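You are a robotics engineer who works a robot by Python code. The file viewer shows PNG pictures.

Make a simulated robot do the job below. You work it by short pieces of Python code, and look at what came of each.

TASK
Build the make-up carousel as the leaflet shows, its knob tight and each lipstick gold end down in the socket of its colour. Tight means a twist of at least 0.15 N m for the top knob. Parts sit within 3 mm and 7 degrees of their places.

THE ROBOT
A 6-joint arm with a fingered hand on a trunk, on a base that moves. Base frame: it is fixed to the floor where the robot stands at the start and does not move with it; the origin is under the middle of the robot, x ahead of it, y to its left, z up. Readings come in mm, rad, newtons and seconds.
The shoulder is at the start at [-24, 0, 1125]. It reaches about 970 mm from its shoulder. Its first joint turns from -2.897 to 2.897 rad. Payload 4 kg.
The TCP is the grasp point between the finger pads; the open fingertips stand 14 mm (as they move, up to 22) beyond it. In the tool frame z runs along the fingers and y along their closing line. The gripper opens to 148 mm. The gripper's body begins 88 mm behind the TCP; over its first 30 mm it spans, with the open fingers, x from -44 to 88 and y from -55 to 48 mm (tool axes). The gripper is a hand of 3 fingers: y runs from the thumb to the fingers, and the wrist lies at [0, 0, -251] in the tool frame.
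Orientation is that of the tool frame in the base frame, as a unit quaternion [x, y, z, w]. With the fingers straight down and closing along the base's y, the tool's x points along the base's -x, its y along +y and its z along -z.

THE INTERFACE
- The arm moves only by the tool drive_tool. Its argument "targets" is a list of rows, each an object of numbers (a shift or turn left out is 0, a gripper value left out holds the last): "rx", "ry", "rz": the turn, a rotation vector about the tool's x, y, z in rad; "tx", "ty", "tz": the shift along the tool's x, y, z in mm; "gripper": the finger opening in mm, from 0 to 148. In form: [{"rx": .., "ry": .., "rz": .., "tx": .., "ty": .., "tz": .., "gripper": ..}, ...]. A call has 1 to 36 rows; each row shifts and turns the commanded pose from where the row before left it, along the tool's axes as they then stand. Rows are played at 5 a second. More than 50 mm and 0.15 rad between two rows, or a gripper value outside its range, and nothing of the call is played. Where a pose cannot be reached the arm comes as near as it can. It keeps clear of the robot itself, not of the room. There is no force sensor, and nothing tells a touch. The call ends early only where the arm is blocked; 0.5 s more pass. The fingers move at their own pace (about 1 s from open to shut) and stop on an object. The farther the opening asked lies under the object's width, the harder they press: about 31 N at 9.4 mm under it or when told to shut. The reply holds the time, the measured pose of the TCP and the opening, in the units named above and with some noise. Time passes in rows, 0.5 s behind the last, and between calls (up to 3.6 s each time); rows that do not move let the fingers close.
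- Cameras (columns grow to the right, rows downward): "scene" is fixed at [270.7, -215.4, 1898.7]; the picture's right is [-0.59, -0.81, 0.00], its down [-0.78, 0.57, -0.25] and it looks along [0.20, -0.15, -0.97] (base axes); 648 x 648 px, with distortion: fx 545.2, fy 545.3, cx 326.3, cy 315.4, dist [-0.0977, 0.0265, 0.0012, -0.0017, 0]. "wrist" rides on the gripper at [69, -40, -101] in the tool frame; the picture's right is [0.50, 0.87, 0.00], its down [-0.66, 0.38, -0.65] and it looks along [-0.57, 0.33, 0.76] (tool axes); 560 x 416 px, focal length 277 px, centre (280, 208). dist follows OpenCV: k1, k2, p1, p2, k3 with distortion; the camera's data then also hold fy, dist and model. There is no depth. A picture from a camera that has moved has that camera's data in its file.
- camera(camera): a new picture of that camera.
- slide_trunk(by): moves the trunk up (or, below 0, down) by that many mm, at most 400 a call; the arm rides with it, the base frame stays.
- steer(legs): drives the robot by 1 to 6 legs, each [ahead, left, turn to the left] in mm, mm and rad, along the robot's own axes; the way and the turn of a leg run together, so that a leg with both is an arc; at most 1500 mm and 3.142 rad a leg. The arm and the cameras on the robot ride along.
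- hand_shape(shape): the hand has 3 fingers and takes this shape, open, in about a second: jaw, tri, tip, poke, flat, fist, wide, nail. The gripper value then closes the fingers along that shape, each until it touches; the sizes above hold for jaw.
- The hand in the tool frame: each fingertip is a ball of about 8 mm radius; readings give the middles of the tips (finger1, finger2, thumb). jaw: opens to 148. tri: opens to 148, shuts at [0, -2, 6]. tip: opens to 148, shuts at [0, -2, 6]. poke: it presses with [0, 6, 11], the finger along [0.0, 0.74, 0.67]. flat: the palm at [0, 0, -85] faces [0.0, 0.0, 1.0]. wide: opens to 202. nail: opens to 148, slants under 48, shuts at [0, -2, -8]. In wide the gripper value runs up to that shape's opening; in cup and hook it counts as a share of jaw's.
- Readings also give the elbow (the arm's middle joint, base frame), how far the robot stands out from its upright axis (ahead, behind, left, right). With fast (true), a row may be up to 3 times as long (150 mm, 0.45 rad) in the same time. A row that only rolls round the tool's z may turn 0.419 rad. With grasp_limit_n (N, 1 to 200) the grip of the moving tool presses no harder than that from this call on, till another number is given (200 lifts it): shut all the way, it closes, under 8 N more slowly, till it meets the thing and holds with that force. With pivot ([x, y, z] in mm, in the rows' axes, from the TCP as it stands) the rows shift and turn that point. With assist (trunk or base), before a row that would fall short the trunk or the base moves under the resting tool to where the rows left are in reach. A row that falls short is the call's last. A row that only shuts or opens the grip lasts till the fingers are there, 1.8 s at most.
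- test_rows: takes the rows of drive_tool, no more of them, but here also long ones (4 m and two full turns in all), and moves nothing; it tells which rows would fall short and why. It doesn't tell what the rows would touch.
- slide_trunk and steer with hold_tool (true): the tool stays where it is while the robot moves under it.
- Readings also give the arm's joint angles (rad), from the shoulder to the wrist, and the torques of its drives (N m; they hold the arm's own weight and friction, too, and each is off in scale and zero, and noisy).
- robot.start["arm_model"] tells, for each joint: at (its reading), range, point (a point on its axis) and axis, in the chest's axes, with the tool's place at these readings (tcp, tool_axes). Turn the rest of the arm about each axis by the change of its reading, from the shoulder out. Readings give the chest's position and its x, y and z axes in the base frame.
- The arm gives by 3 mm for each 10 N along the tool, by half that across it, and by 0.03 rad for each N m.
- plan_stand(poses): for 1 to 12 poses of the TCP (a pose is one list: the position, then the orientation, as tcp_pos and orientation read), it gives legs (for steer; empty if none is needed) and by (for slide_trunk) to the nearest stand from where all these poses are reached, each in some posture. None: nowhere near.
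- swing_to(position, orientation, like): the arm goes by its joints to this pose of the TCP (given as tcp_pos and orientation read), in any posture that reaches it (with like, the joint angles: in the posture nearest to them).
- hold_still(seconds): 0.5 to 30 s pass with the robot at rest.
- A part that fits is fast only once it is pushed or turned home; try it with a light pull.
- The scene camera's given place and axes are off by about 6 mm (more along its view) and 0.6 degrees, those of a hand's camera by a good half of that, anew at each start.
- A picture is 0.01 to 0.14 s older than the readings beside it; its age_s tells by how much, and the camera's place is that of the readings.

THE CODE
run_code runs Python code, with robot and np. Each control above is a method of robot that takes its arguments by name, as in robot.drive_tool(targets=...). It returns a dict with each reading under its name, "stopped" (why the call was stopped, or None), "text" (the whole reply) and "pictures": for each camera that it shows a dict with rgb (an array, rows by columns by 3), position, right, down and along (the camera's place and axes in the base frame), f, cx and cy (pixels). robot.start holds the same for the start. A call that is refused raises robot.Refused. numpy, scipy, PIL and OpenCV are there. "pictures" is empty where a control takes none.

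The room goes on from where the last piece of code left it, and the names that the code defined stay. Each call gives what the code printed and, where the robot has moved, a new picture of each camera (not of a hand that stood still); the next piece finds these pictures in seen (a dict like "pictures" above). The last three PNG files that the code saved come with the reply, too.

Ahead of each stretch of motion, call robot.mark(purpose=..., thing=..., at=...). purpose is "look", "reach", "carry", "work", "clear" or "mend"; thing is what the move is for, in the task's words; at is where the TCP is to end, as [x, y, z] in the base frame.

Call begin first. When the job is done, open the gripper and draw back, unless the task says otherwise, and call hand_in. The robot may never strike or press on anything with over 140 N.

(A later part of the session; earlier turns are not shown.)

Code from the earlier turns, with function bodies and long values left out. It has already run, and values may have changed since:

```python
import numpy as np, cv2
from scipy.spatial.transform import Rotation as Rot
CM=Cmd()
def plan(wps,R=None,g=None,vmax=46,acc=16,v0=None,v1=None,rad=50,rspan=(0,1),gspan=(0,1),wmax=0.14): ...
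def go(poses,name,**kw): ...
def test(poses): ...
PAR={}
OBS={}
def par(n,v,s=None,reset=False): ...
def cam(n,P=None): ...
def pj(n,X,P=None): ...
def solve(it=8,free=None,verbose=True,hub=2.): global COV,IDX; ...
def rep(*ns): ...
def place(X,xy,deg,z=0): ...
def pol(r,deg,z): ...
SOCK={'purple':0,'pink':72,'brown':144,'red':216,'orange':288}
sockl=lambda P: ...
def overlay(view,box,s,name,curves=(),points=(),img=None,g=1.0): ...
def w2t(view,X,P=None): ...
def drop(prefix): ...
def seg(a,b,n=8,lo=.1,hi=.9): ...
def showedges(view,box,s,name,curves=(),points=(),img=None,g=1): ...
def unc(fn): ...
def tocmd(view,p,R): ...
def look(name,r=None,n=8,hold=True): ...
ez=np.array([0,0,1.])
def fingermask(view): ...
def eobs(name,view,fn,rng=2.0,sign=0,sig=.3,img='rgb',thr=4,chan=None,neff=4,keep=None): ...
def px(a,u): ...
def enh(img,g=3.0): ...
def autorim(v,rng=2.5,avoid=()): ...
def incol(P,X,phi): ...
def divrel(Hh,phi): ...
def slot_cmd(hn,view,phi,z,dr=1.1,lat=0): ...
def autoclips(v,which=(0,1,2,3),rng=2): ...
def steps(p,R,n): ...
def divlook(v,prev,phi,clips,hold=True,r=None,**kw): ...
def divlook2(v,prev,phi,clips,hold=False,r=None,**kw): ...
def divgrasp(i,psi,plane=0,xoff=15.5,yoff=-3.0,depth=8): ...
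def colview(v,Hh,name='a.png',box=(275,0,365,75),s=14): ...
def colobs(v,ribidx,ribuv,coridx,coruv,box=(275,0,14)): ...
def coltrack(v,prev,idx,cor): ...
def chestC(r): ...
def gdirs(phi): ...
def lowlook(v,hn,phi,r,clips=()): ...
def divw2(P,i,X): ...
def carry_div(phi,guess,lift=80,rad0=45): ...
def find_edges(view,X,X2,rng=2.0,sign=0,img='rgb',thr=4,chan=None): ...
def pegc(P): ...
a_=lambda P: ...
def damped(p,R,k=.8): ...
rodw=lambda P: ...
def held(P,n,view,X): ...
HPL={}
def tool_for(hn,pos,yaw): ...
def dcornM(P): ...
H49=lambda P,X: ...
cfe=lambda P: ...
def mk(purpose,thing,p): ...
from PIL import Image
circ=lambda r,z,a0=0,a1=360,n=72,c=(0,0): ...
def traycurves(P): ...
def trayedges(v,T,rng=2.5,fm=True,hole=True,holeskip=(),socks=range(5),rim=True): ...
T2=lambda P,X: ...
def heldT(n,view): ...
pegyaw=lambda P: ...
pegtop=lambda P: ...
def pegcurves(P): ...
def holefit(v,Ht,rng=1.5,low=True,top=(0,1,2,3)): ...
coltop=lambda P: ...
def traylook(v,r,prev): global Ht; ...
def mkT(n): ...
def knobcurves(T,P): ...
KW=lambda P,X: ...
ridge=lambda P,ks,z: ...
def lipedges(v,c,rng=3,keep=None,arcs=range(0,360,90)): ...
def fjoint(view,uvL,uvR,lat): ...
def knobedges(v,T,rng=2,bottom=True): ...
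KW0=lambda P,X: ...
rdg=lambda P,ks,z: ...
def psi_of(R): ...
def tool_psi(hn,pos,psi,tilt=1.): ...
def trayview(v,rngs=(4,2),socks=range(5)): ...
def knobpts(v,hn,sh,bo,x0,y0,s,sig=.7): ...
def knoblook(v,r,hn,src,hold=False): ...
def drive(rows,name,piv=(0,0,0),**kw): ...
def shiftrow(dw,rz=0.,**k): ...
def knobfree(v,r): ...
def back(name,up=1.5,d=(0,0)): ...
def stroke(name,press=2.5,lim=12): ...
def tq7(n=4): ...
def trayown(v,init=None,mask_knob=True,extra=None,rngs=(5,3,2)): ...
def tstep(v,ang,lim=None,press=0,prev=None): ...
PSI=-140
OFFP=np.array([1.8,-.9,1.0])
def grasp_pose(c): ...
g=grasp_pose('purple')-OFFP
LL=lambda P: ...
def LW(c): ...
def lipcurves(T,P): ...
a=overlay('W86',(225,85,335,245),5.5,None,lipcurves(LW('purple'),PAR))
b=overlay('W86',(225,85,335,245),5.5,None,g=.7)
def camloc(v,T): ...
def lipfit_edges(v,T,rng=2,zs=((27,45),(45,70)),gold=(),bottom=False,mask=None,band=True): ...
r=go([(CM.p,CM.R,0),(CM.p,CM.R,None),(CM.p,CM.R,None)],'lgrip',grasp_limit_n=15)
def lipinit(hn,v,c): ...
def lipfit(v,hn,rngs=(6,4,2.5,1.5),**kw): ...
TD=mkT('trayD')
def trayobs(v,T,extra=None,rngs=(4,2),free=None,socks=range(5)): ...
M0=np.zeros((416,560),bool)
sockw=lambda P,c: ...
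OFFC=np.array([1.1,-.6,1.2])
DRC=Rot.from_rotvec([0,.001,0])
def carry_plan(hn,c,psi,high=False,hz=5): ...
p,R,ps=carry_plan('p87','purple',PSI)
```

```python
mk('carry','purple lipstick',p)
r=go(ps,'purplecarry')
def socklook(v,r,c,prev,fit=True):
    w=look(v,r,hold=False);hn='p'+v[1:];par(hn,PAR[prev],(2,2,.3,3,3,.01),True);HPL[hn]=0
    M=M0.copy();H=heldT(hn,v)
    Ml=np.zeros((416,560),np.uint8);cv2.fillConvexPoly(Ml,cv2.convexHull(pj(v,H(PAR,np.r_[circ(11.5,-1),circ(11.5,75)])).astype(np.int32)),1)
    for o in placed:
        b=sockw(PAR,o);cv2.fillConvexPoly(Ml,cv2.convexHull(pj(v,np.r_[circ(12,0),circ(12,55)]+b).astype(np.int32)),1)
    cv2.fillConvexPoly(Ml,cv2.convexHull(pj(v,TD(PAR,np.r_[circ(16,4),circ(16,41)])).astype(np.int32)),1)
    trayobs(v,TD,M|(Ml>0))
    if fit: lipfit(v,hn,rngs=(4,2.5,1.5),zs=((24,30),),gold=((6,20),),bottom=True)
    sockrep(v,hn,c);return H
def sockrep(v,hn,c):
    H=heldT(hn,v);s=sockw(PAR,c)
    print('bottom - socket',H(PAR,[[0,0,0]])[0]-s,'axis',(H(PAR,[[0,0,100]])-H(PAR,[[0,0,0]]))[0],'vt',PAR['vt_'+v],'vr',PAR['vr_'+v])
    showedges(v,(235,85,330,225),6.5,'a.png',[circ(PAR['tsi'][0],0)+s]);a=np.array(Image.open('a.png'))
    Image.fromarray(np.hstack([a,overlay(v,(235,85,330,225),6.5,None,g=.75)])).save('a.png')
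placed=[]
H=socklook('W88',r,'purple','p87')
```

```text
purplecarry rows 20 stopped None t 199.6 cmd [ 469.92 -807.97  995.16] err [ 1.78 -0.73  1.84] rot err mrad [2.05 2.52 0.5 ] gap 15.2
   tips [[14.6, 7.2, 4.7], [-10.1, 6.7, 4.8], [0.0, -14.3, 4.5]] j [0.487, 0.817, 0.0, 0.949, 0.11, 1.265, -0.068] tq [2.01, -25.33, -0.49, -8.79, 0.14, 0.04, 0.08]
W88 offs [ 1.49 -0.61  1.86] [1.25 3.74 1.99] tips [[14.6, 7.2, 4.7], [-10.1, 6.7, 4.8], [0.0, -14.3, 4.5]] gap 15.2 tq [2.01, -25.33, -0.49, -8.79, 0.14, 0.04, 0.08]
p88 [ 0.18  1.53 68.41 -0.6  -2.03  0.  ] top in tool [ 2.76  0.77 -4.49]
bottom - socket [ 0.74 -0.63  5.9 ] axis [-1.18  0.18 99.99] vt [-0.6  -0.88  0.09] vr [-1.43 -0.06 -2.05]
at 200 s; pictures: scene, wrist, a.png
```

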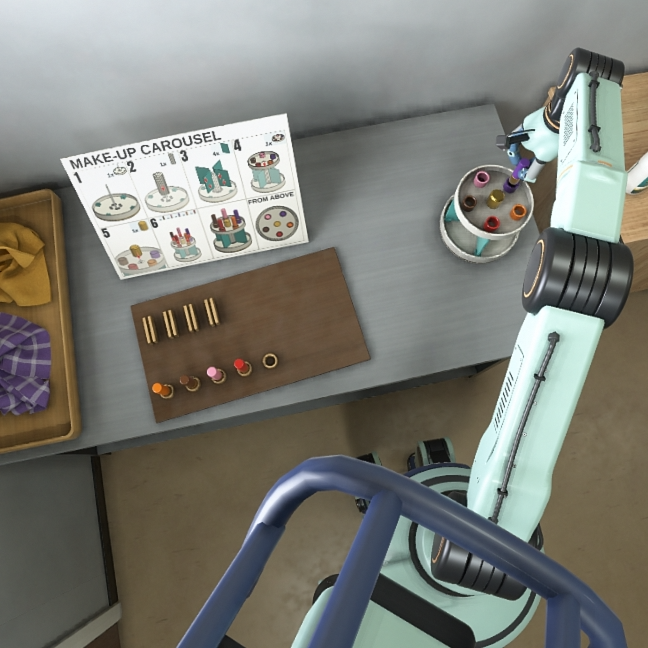

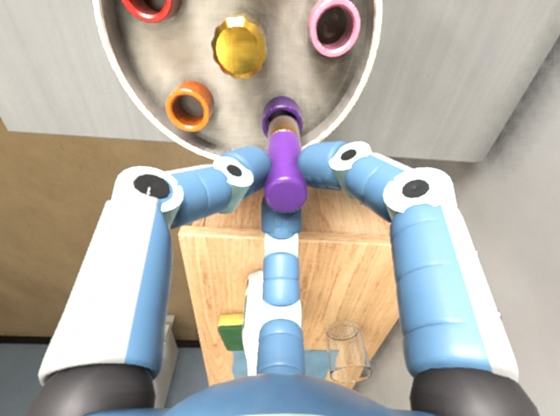

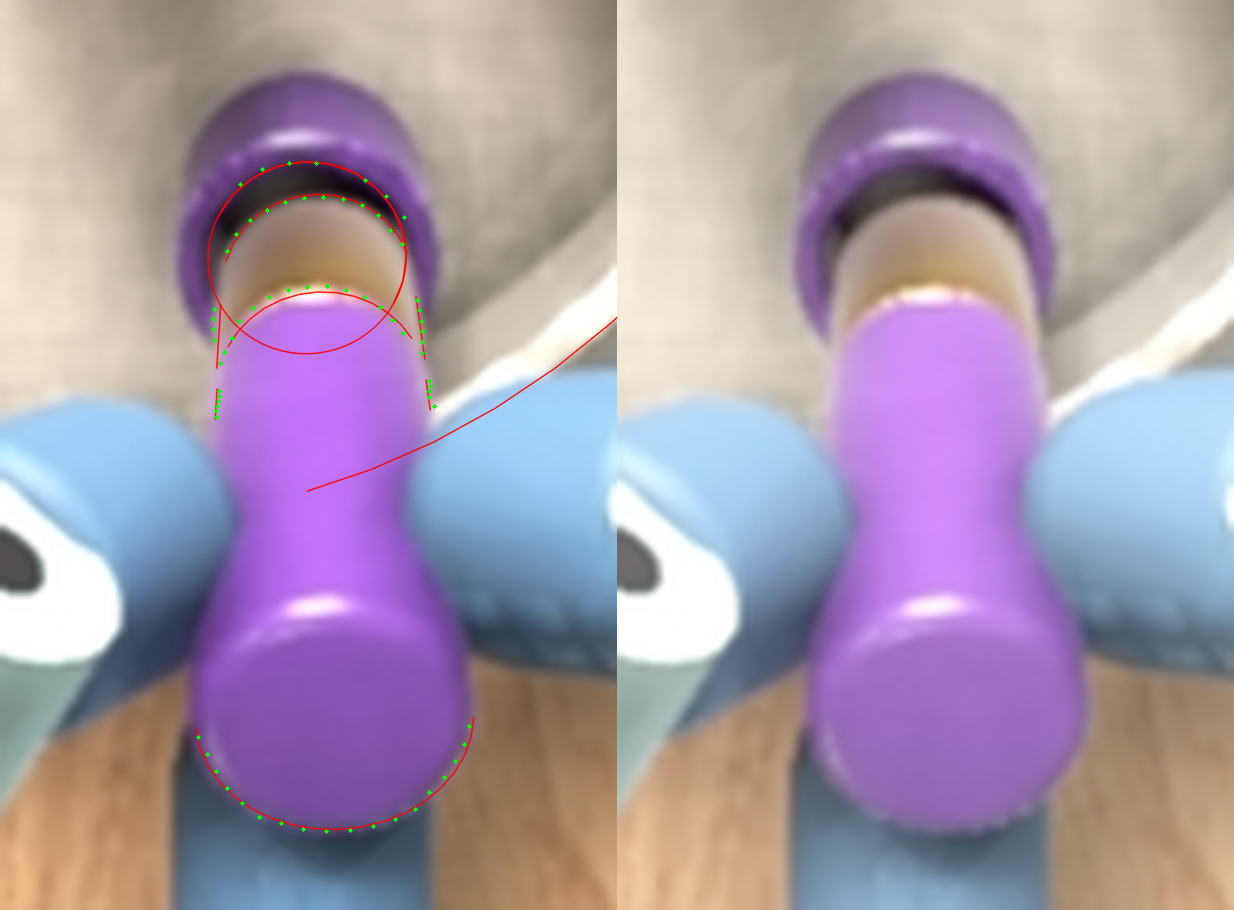

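```python
par('lzb',[1.0],.7,True);solve(verbose=False);lipfit_edges('W88',heldT('p88','W88'),1.5,zs=((24,30),),gold=((6,20),),bottom=True);solve(verbose=False)
rep('lzb','lzg','lrg','lrc','lL','p88','trayD');sockrep('W88','p88','purple')
print(*unc(lambda P:heldT('p88','W88')(P,[[0,0,0]])[0]-sockw(P,'purple')))
```

```text
lzb [1.42] +- [0.59]
lzg [22.48] +- [0.49]
lrg [9.63] +- [0.1]
lrc [9.37] +- [0.04]
lL [72.83] +- [0.35]
p88 [ 0.29  1.44 68.55 -0.4  -1.7   0.  ] +- [0.27 0.19 0.29 0.23 0.32 0.01]
trayD [ 467.3  -756.16  -47.15  898.69   -0.2     0.2 ] +- [0.24 0.23 0.19 0.31 0.08 0.07]
bottom - socket [ 0.74 -0.5   5.78] axis [-1.4  -0.5  99.99] vt [-0.38 -0.61  0.04] vr [-1.11 -0.06 -1.29]
[ 0.74 -0.5   5.78] [0.14 0.31 0.46]
at 200 s; pictures: a.png
```

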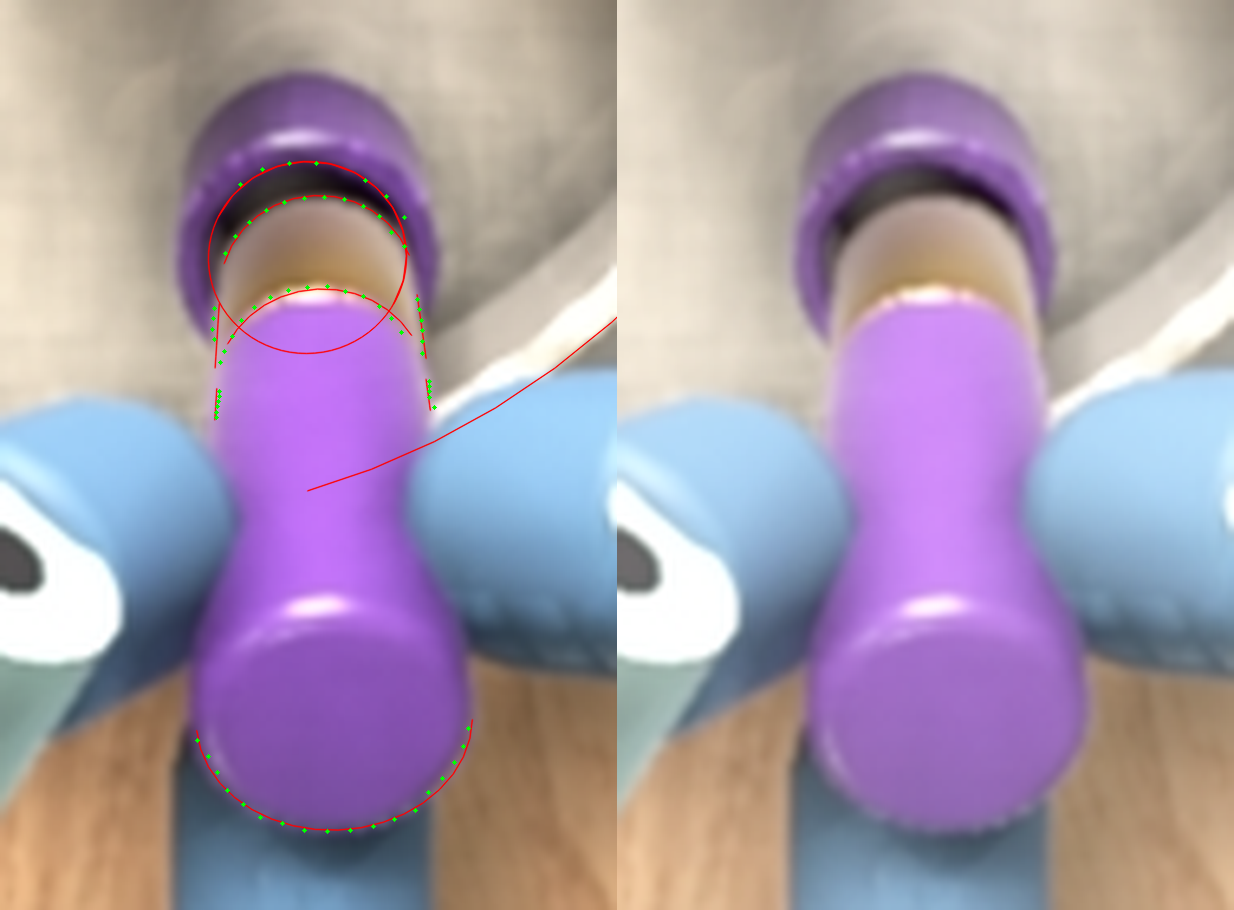

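```python
def sockmove(v,hn,c,z,k=.75,psi=None,tilt=1.):
    p,R=tocmd(v,*tool_psi(hn,sockw(PAR,c)+ez*z,PSI if psi is None else psi))
    # damp the shift of the lipstick's end, not of the TCP
    b=PAR[hn][:3];b0=CM.p+CM.R.apply(b);b1=p+R.apply(b)
    R=CM.R*Rot.from_rotvec((CM.R.inv()*R).as_rotvec()*tilt*.85);b1=b0+(b1-b0)*[k,k,1]
    print('end shift',b1-b0,'turn mrad',(R*CM.R.inv()).as_rotvec()*1e3);return b1-R.apply(b),R
p,R=sockmove('W88','p88','purple',1.5)
mk('carry','purple lipstick',p)
r=go(steps(p,R,2),'purplelow')
H=socklook('W89',r,'purple','p88')
```

```text
end shift [-0.56  0.37 -4.28] turn mrad [-4.21 11.92 -0.47]
purplelow rows 2 stopped None t 200.4 cmd [ 470.18 -807.31  990.92] err [ 1.22 -0.79  1.48] rot err mrad [-2.83 -2.06  2.81] gap 15.3
   tips [[14.6, 7.2, 4.7], [-9.2, 5.4, 5.4], [0.0, -14.3, 4.5]] j [0.482, 0.815, 0.0, 0.963, 0.101, 1.25, -0.063] tq [2.14, -24.45, -0.82, -8.78, 0.21, 0.01, 0.04]
W89 offs [ 1.08 -1.06  1.49] [-1.93 -2.37  2.34] tips [[14.6, 7.2, 4.7], [-9.2, 5.4, 5.4], [0.0, -14.3, 4.5]] gap 15.3 tq [2.14, -24.45, -0.82, -8.78, 0.21, 0.01, 0.04]
p89 [ 0.12  1.41 68.27 -0.61 -2.12  0.  ] top in tool [ 2.81  0.63 -4.51]
bottom - socket [ 0.63 -0.19  2.22] axis [-0.45  0.9  99.99] vt [0.25 0.01 0.83] vr [-0.19  0.33  0.08]
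at 200 s; pictures: scene, wrist, a.png
```

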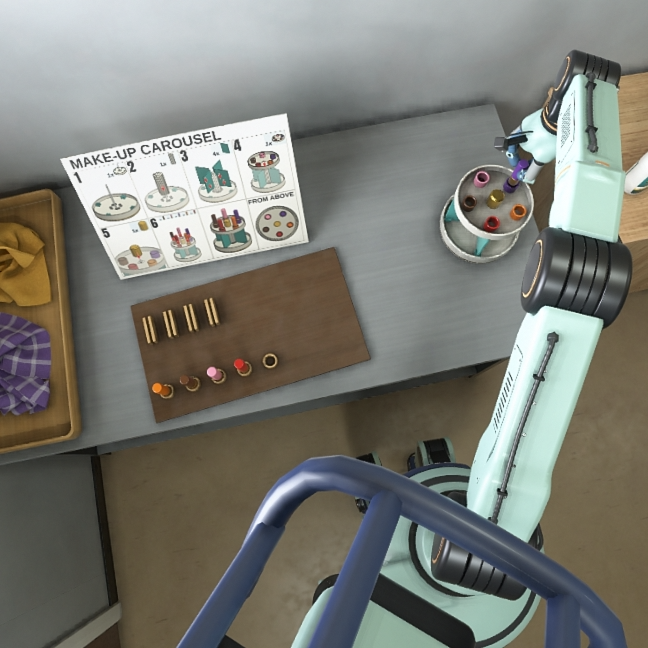

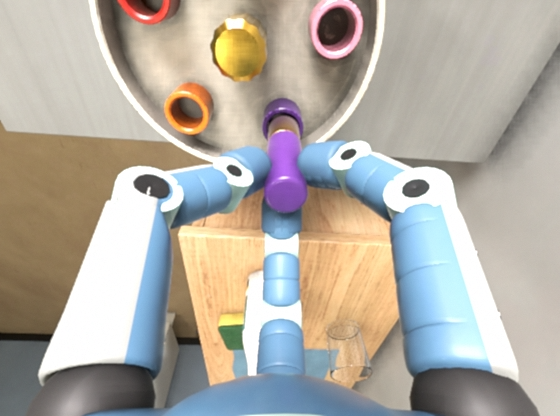

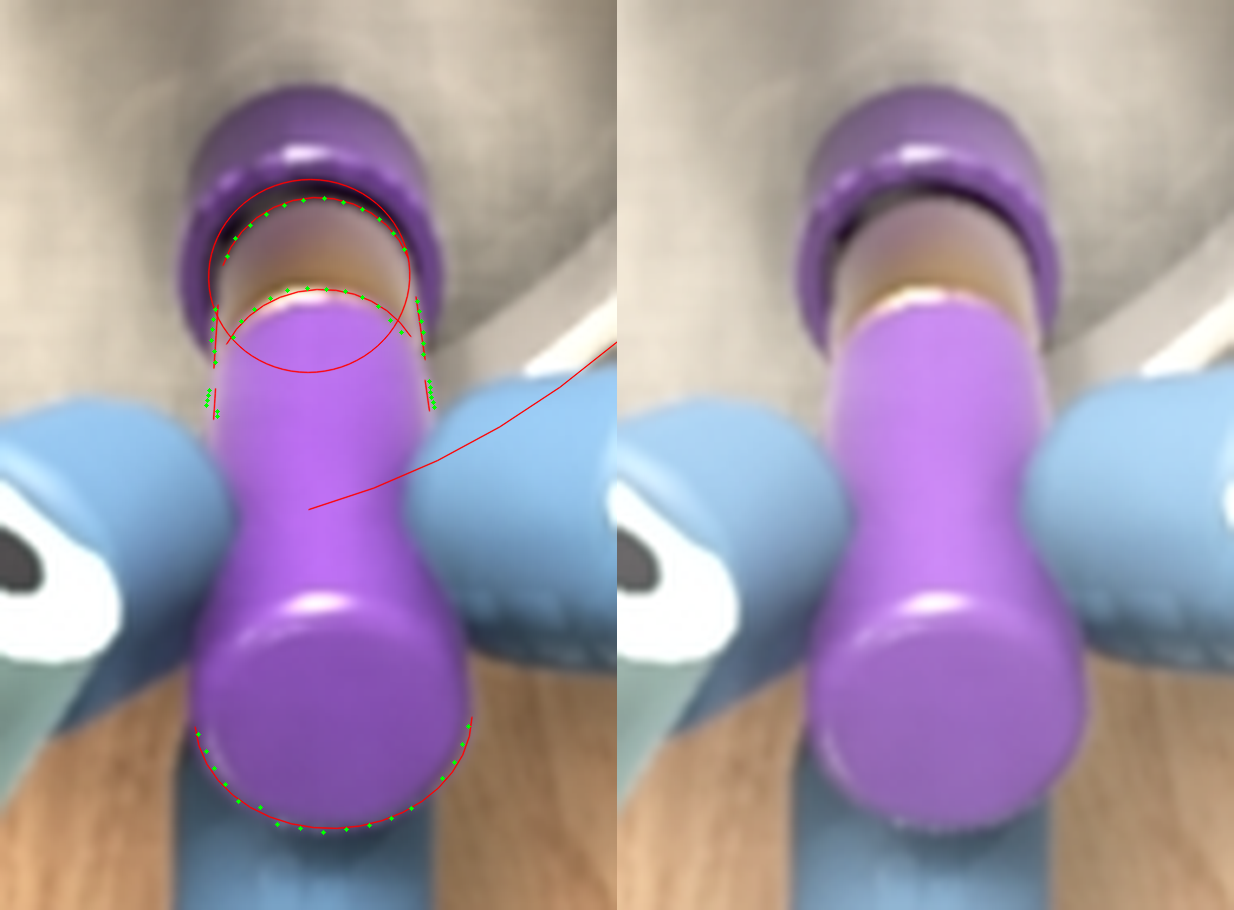

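```python
p0=CM.p+[-.6,.15,0]
poses=[(p0-ez*d,CM.R,None) for d in (.3,2.5,6)]
mk('carry','purple lipstick',poses[-1][0])
r=go(poses,'purplein')
H=socklook('W90',r,'purple','p89',fit=False)
```

```text
purplein rows 3 stopped None t 201.3 cmd [ 469.58 -807.16  984.92] err [ 0.82 -1.24  1.88] rot err mrad [-2.83 -2.06  2.81] gap 15.3
   tips [[14.6, 7.2, 4.7], [-9.2, 5.4, 5.4], [0.0, -14.3, 4.5]] j [0.482, 0.817, 0.0, 0.976, 0.101, 1.236, -0.065] tq [2.2, -24.98, -0.59, -8.49, 0.17, 0.04, 0.03]
W90 offs [ 1.24 -1.2   1.72] [-2.72 -2.41  2.77] tips [[14.6, 7.2, 4.7], [-9.2, 5.4, 5.4], [0.0, -14.3, 4.5]] gap 15.3 tq [2.2, -24.98, -0.59, -8.49, 0.17, 0.04, 0.03]
bottom - socket [ 0.03  0.17 -3.64] axis [-0.46  0.96 99.99] vt [0.07 0.41 0.74] vr [-0.04  0.27 -0.22]
at 201 s; pictures: scene, wrist, a.png
```

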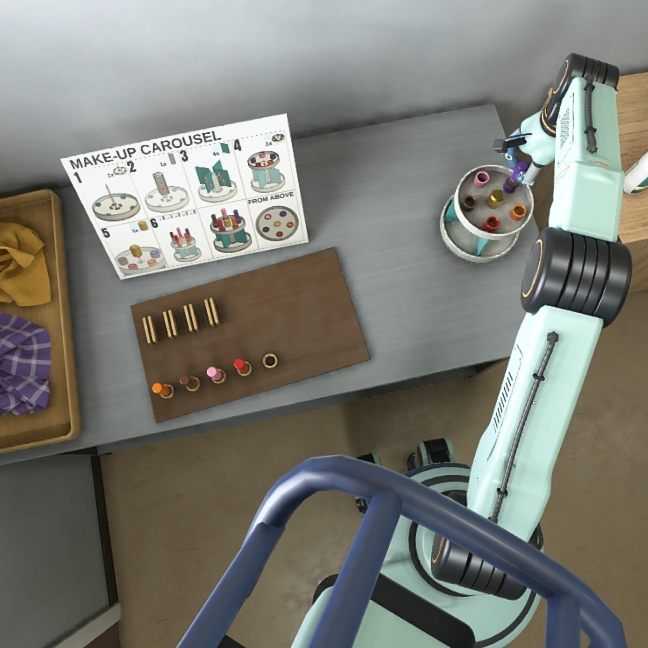

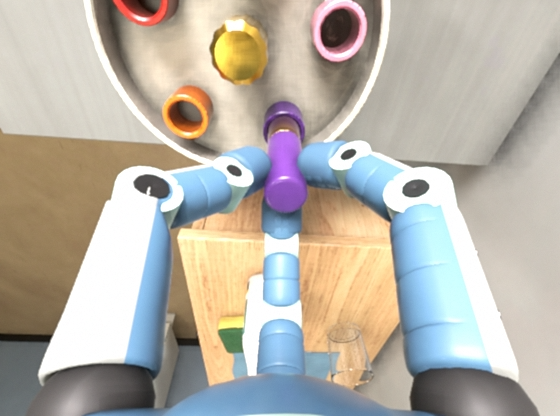

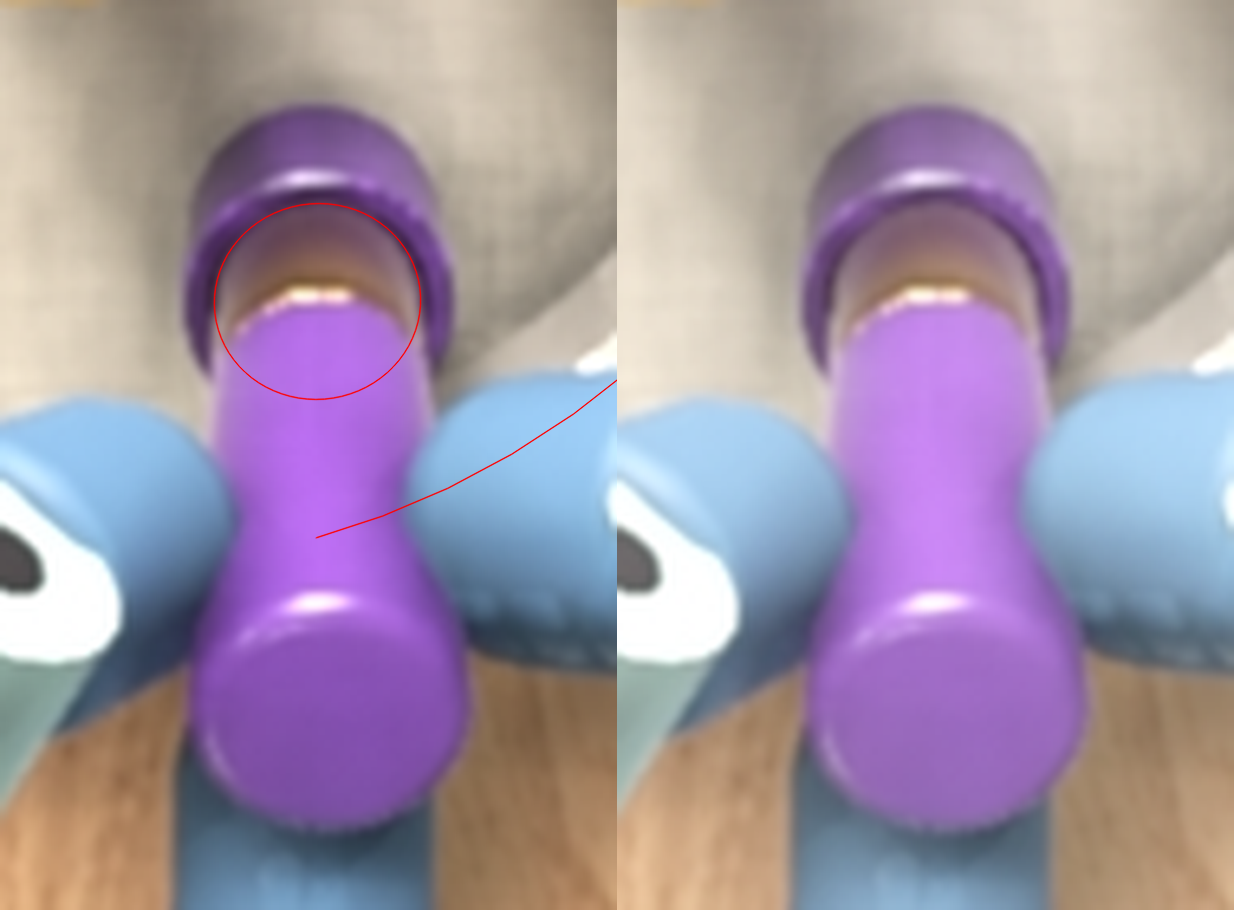

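```python
depth=PAR['tzs'][0]-PAR['tzf'][0];print(depth)
d=depth-3.64+1.2
p0=CM.p+[.05,-.2,0]
poses=[(p0-ez*d*f,CM.R,None) for f in (.22,.55,.84,1)]
mk('carry','purple lipstick',poses[-1][0])
r=go(poses,'purpleseat')
H=socklook('W91',r,'purple','p89',fit=False)
```

```text
19.14007690805249
purpleseat rows 4 stopped None t 202.6 cmd [ 469.63 -807.36  968.22] err [ 1.87 -1.34  1.48] rot err mrad [-2.83 -2.06  2.81] gap 15.3
   tips [[14.6, 7.2, 4.7], [-9.2, 5.4, 5.4], [0.0, -14.3, 4.5]] j [0.48, 0.838, 0.0, 0.988, 0.103, 1.203, -0.066] tq [1.82, -25.42, -0.8, -8.34, 0.21, 0.09, 0.1]
W91 offs [ 2.19 -1.67  1.31] [-2.13 -1.7   2.27] tips [[14.6, 7.2, 4.7], [-9.2, 5.4, 5.4], [0.0, -14.3, 4.5]] gap 15.3 tq [1.82, -25.42, -0.8, -8.34, 0.21, 0.09, 0.1]
bottom - socket [  0.41  -0.59 -21.06] axis [-0.38  0.96 99.99] vt [-0.49  0.33  0.44] vr [-0.61  0.26 -3.78]
at 203 s; pictures: scene, wrist, a.png
```

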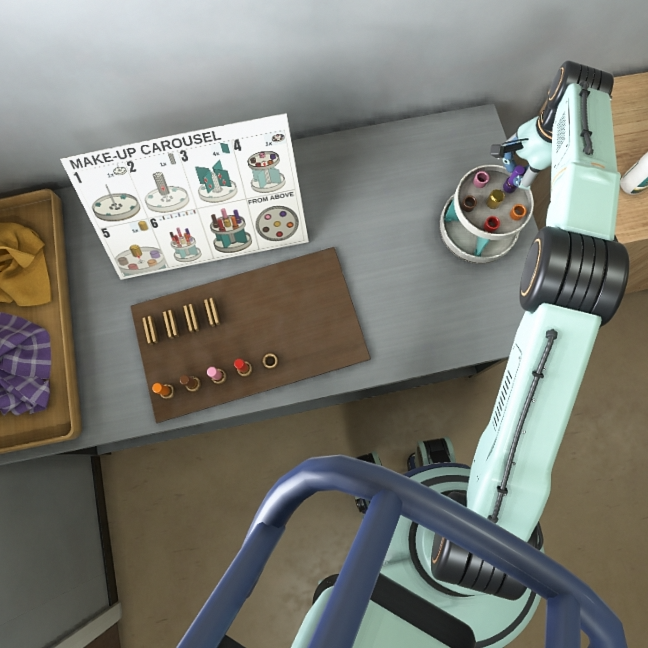

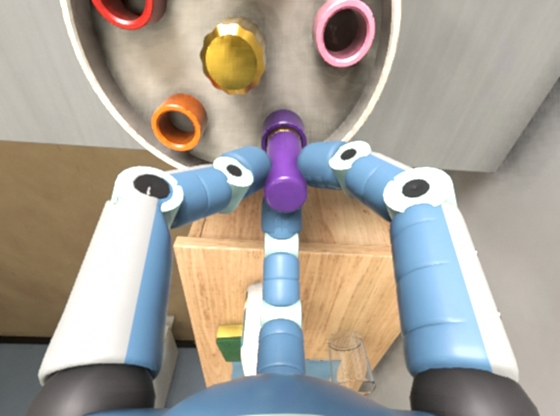

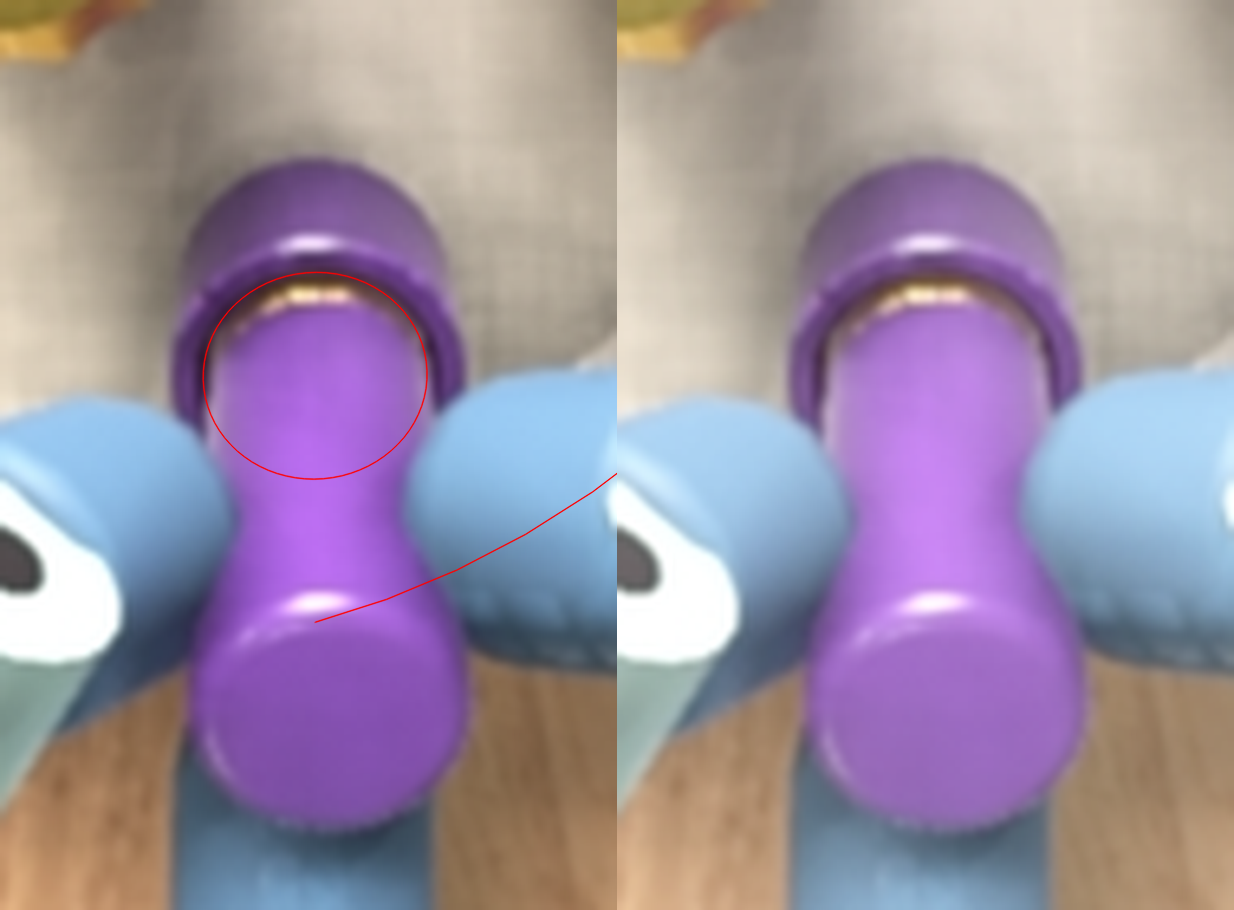

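```python
p0=CM.p+[-.2,.2,0]
poses=[(p0-ez*d,CM.R,None) for d in (1.5,2.5)]
mk('carry','purple lipstick',poses[-1][0])
r=go(poses,'purpleseat2')
H=socklook('W92',r,'purple','p89',fit=False)
```

```text
purpleseat2 rows 2 stopped None t 203.6 cmd [ 469.43 -807.16  965.72] err [ 2.27 -1.64  3.68] rot err mrad [-2.8  -2.04  0.93] gap 15.0
   tips [[14.6, 7.2, 4.7], [-10.6, 5.8, 5.1], [0.0, -14.3, 4.5]] j [0.482, 0.834, 0.0, 0.997, 0.103, 1.196, -0.066] tq [1.73, -23.05, -0.7, -7.21, 0.2, 0.24, 0.04]
W92 offs [ 1.95 -1.78  3.95] [-2.59 -3.34  1.57] tips [[14.6, 7.2, 4.7], [-10.6, 5.8, 5.1], [0.0, -14.3, 4.5]] gap 15.0 tq [1.73, -23.05, -0.7, -7.21, 0.2, 0.24, 0.04]
bottom - socket [ -0.13  -0.52 -21.59] axis [-0.56  1.05 99.99] vt [-0.72  0.38 -0.24] vr [-1.07  0.11 -4.22]
at 204 s; pictures: scene, wrist, a.png
```

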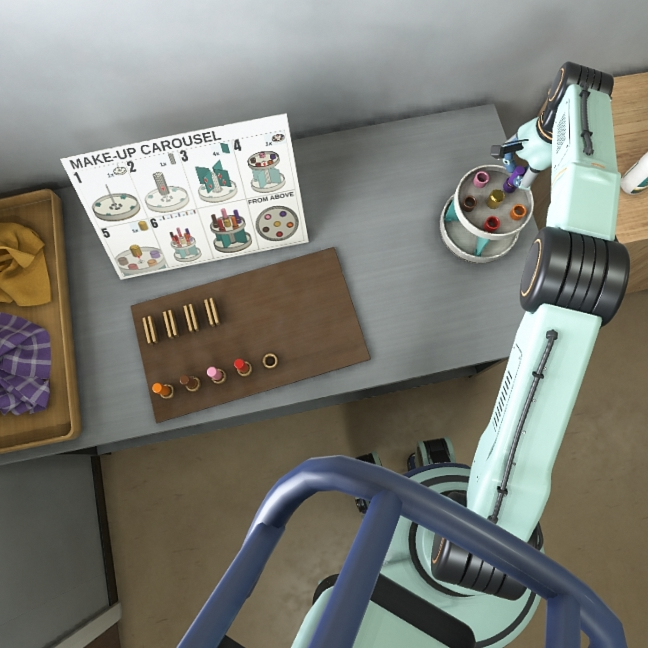

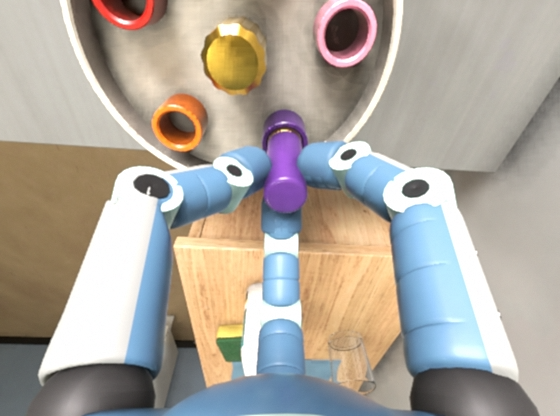

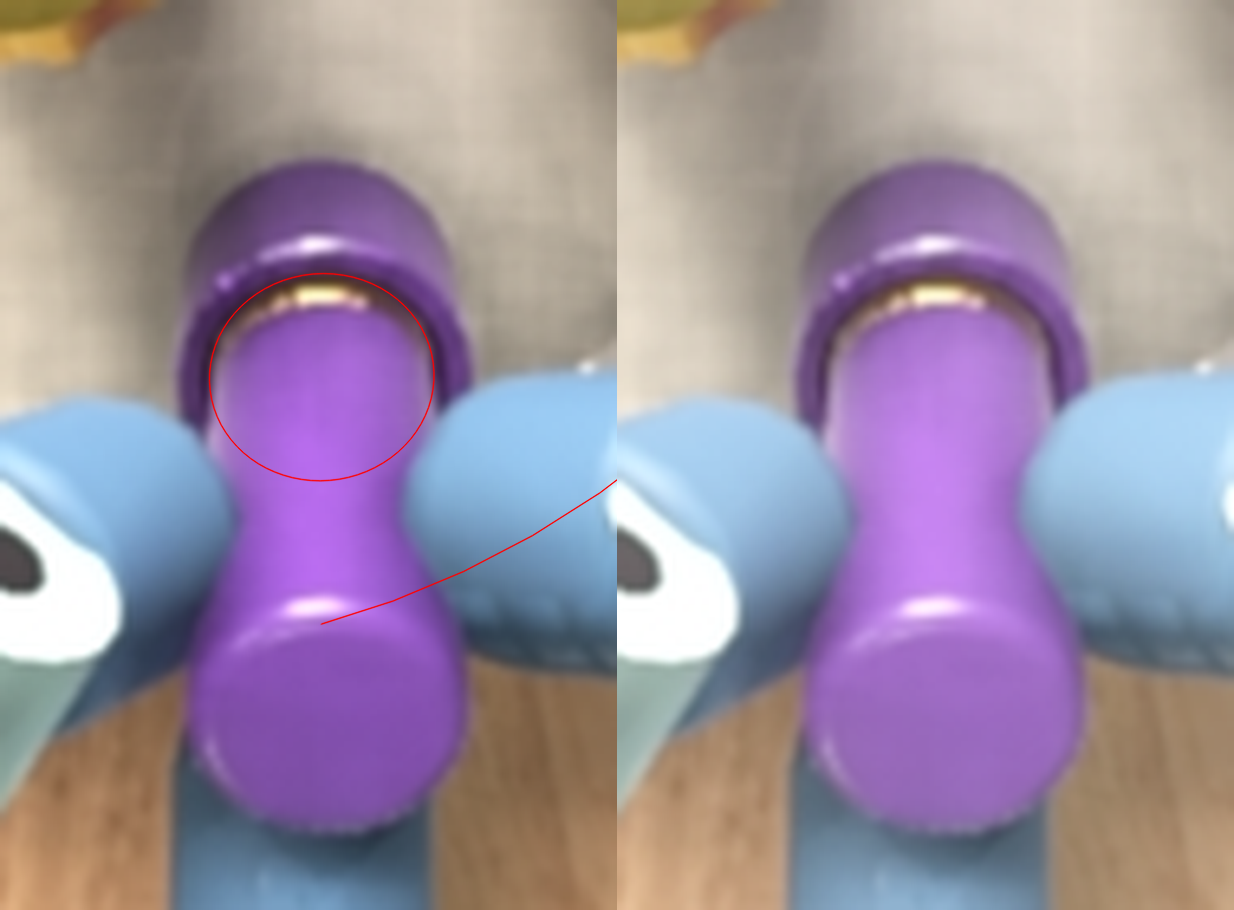

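```python
SEAT=-21.3
def release(c,unload=1.5,lift=36):
    p0=CM.p+ez*unload;up=CM.p+ez*lift
    rel=[(p0,CM.R,None),(p0,CM.R,40)] if unload else [(p0,CM.R,40)]
    c0=CM.p.copy();CM.p=p0.copy();CM.g=40;ps=plan([up],v1=14,acc=9);CM.p=c0
    mk('clear',c+' lipstick',up);r=go(rel+ps,c+'rel');placed.append(c);return r
def placedlook(v,r,c):
    w=look(v,r,hold=False);Ml=np.zeros((416,560),np.uint8)
    for o in placed:
        b=sockw(PAR,o);cv2.fillConvexPoly(Ml,cv2.convexHull(pj(v,np.r_[circ(12,0),circ(12,55)]+b).astype(np.int32)),1)
    cv2.fillConvexPoly(Ml,cv2.convexHull(pj(v,TD(PAR,np.r_[circ(16,4),circ(16,41)])).astype(np.int32)),1)
    trayobs(v,TD,M0|(Ml>0))
    cur=[circ(PAR['lr'][0],z)+sockw(PAR,o) for o in placed for z in (SEAT+PAR['lL'][0],)]
    overlay(v,(100,0,460,260),3,'b.png',cur)
def pick_plan(c,psi):
    g=grasp_pose(c)-OFFP;u=(g-CM.p)*[1,1,0];u/=np.linalg.norm(u)
    return g,plan([CM.p+u*150+ez*6,g-u*55+ez*62,g+ez*48,g],R=psi,rspan=(0.05,.8),rad=22,acc=7)
def picklook(v,r,c):
    w=look(v,r,hold=False);par('q'+v[1:],PAR['l_'+c],2,True);n='q'+v[1:]
    T=lambda P,X:place(X,P[n],0,P['zm'][0])
    for g_ in (4,2,1.5): lipfit_edges(v,T,g_);solve(free=[n],verbose=False)
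    b=w2t(v,T(PAR,[[0,0,60]]))[0];print(c,'at',PAR[n],'expected',PAR['l_'+c],'in tool',b)
    showedges(v,(225,60,335,245),4.5,'a.png');return b,n
OFFP=np.array([1.7,-.6,1.5])
r=release('purple');placedlook('W93',r,'purple')
g,ps=pick_plan('red',PSI)
mk('reach','red lipstick',g)
r=go(ps,'tored');b,qn=picklook('W94',r,'red')
```

```text
purplerel rows 5 stopped None t 205.9 cmd [ 469.43 -807.16 1001.72] err [ 3.47 -0.54  1.68] rot err mrad [-2.8  -2.04  0.93] gap 41.2
   tips [[25.3, 13.7, 4.6], [-24.4, 14.4, 6.1], [0.2, -28.7, 5.7]] j [0.483, 0.805, 0.0, 0.949, 0.101, 1.272, -0.061] tq [1.91, -24.42, -0.81, -8.91, 0.18, 0.15, 0.1]
W93 offs [ 2.81 -1.03  1.88] [-2.73 -1.9   1.04] tips [[25.3, 13.7, 4.6], [-24.4, 14.4, 6.1], [0.2, -28.7, 5.7]] gap 41.2 tq [1.91, -24.42, -0.81, -8.91, 0.18, 0.15, 0.1]
tored rows 21 stopped None t 210.4 cmd [ 509.07 -160.94  852.29] err [0.53 0.04 1.81] rot err mrad [-4.44  0.51 -2.13] gap 41.2
   tips [[25.3, 13.7, 4.6], [-24.4, 14.4, 6.1], [0.2, -28.7, 5.7]] j [-0.712, 0.614, 0.0, 1.894, -0.171, 0.539, 1.309] tq [-0.43, -19.39, -0.66, -5.72, 0.1, -0.02, -0.01]
W94 offs [ 1.15 -0.47  2.56] [-2.35  1.29 -2.78] tips [[25.3, 13.7, 4.6], [-24.4, 14.4, 6.1], [0.2, -28.7, 5.7]] gap 41.2 tq [-0.43, -19.39, -0.66, -5.72, 0.1, -0.02, -0.01]
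red at [ 510.09 -162.44] expected [ 510.77 -161.54] in tool [-0.73  0.7   8.1 ]
at 210 s; pictures: scene, wrist, b.png, a.png
```

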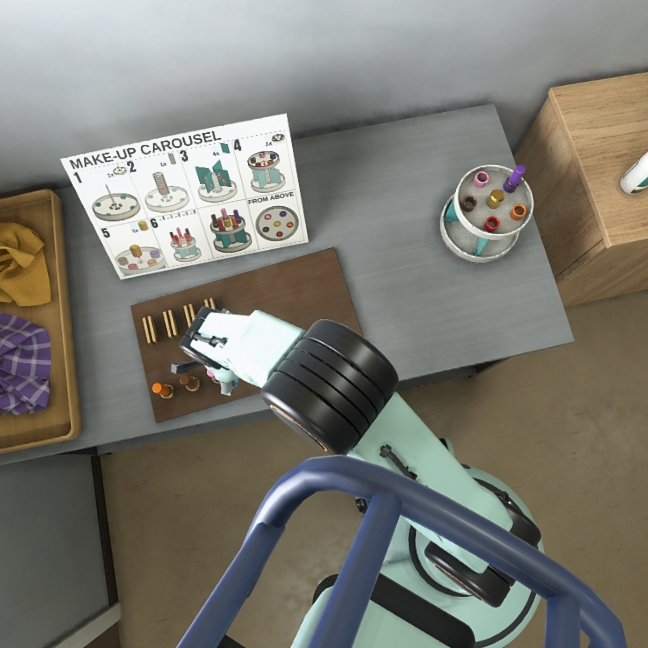

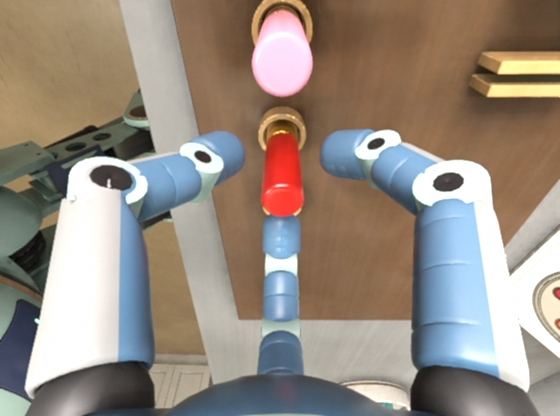

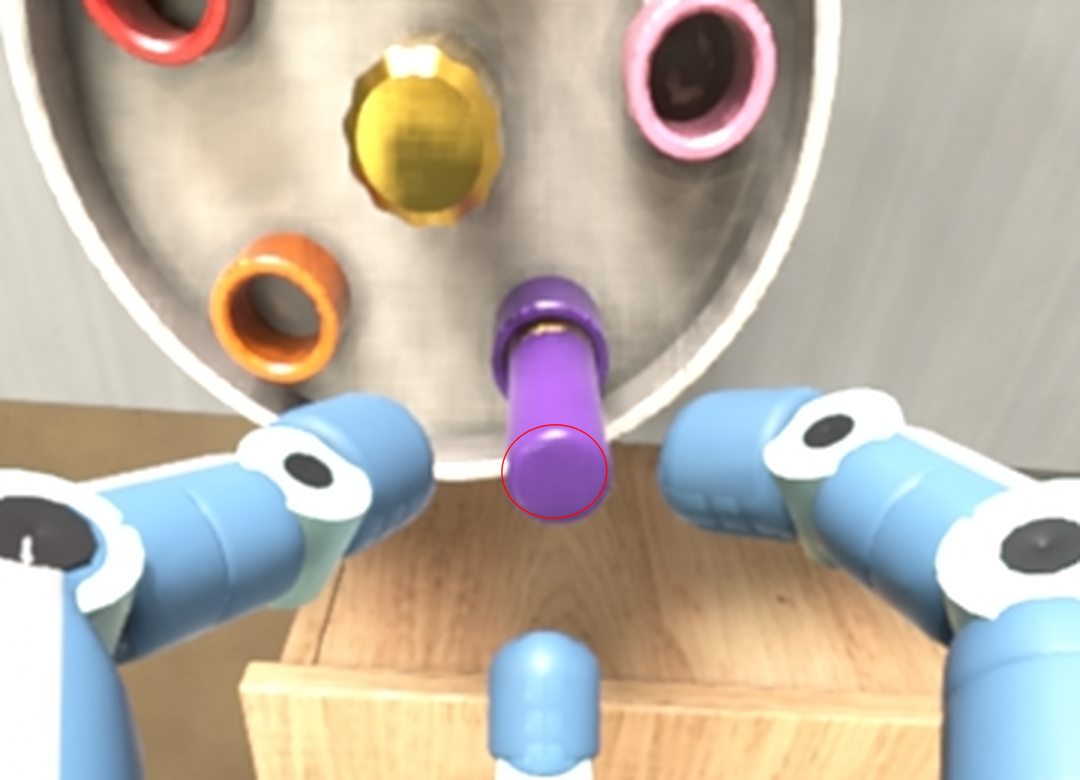

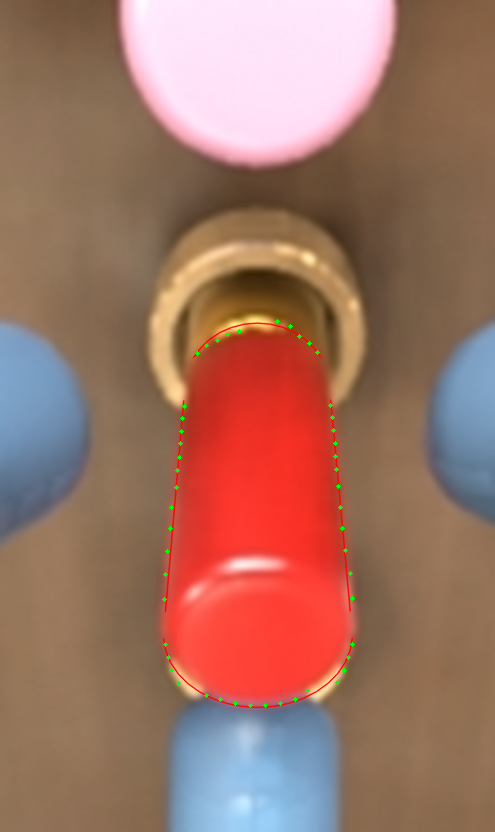

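```python
def pinview(v,c,nb):
    for g_ in (2.5,1.5):
        lipfit_edges(v,LW(c),g_)
        if nb: lipedges(v,nb,g_+.5,arcs=(180,270))
        solve(free=['vt_'+v,'vr_'+v,'l_'+c]+(['l_'+nb] if nb else []),verbose=False)
    print('pinned',PAR['vt_'+v],w2t(v,LW(c)(PAR,[[0,0,0],[0,0,PAR['lL'][0]]])))
def gripcarry(c,v0,v1,v2,psi,high=False):
    mk('reach',c+' lipstick',CM.p)
    r=go([(CM.p,CM.R,0),(CM.p,CM.R,None),(CM.p,CM.R,None)],'lgrip',grasp_limit_n=15)
    look(v1,r,hold=False);hn='p'+v1[1:];lipinit(hn,v0,c);H=lipfit(v1,hn,zs=((25,33),(66,72)))
    showedges(v1,(225,85,335,245),4,'b.png')
    assert 12<r['finger_gap']<20 and np.abs(PAR[hn][3:5]).max()<5
    p,R,ps=carry_plan(hn,c,psi,high,4);mk('carry',c+' lipstick',p)
    r=go(ps,c+'carry');return socklook(v2,r,c,hn)
pinview('W94','red','pink')
H=gripcarry('red','W94','W95','W96',PSI)
```

```text
pinned [ 0.38  0.03 -0.75] [[ 0.15  0.21 67.35]
 [-0.    0.26 -5.48]]
lgrip rows 3 stopped None t 212.4 cmd [ 509.07 -160.94  852.29] err [ 0.43 -0.16  1.81] rot err mrad [-3.76 -1.37 -2.13] gap 16.6
   tips [[13.6, 7.7, 4.7], [-11.1, 6.0, 4.9], [0.5, -14.5, 4.8]] j [-0.712, 0.614, 0.0, 1.895, -0.171, 0.539, 1.309] tq [-0.86, -19.35, -0.9, -6.0, 0.12, 0.02, 0.04]
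W95 offs [ 1.11 -0.65  2.58] [-1.91  0.1  -2.68] tips [[13.6, 7.7, 4.7], [-11.1, 6.0, 4.9], [0.5, -14.5, 4.8]] gap 16.6 tq [-0.86, -19.35, -0.9, -6.0, 0.12, 0.02, 0.04]
p95 [-1.    1.09 67.43 -0.98 -2.24 -0.  ] top in tool [ 1.85 -0.16 -5.33]
redcarry rows 20 stopped None t 216.8 cmd [ 429.72 -718.58  992.86] err [ 1.98 -0.52  1.54] rot err mrad [1.37 4.61 0.52] gap 17.0
   tips [[13.6, 7.7, 4.7], [-11.1, 6.0, 4.9], [0.5, -14.5, 4.8]] j [0.442, 0.546, 0.0, 1.464, 0.11, 1.033, -0.045] tq [1.87, -20.48, -0.9, -8.49, 0.16, 0.05, 0.05]
W96 offs [ 2.31 -1.54  2.17] [1.65 3.65 0.06] tips [[13.6, 7.7, 4.7], [-11.1, 6.0, 4.9], [0.5, -14.5, 4.8]] gap 17.0 tq [1.87, -20.48, -0.9, -8.49, 0.16, 0.05, 0.05]
p96 [-0.35  0.77 67.67 -0.52 -1.75  0.  ] top in tool [ 1.88  0.12 -5.12]
bottom - socket [ 0.84 -0.85  3.9 ] axis [ 0.22 -1.32 99.99] vt [-0.43 -0.68 -0.85] vr [-0.2   0.92 -1.09]
at 217 s; pictures: scene, wrist, b.png, a.png
```

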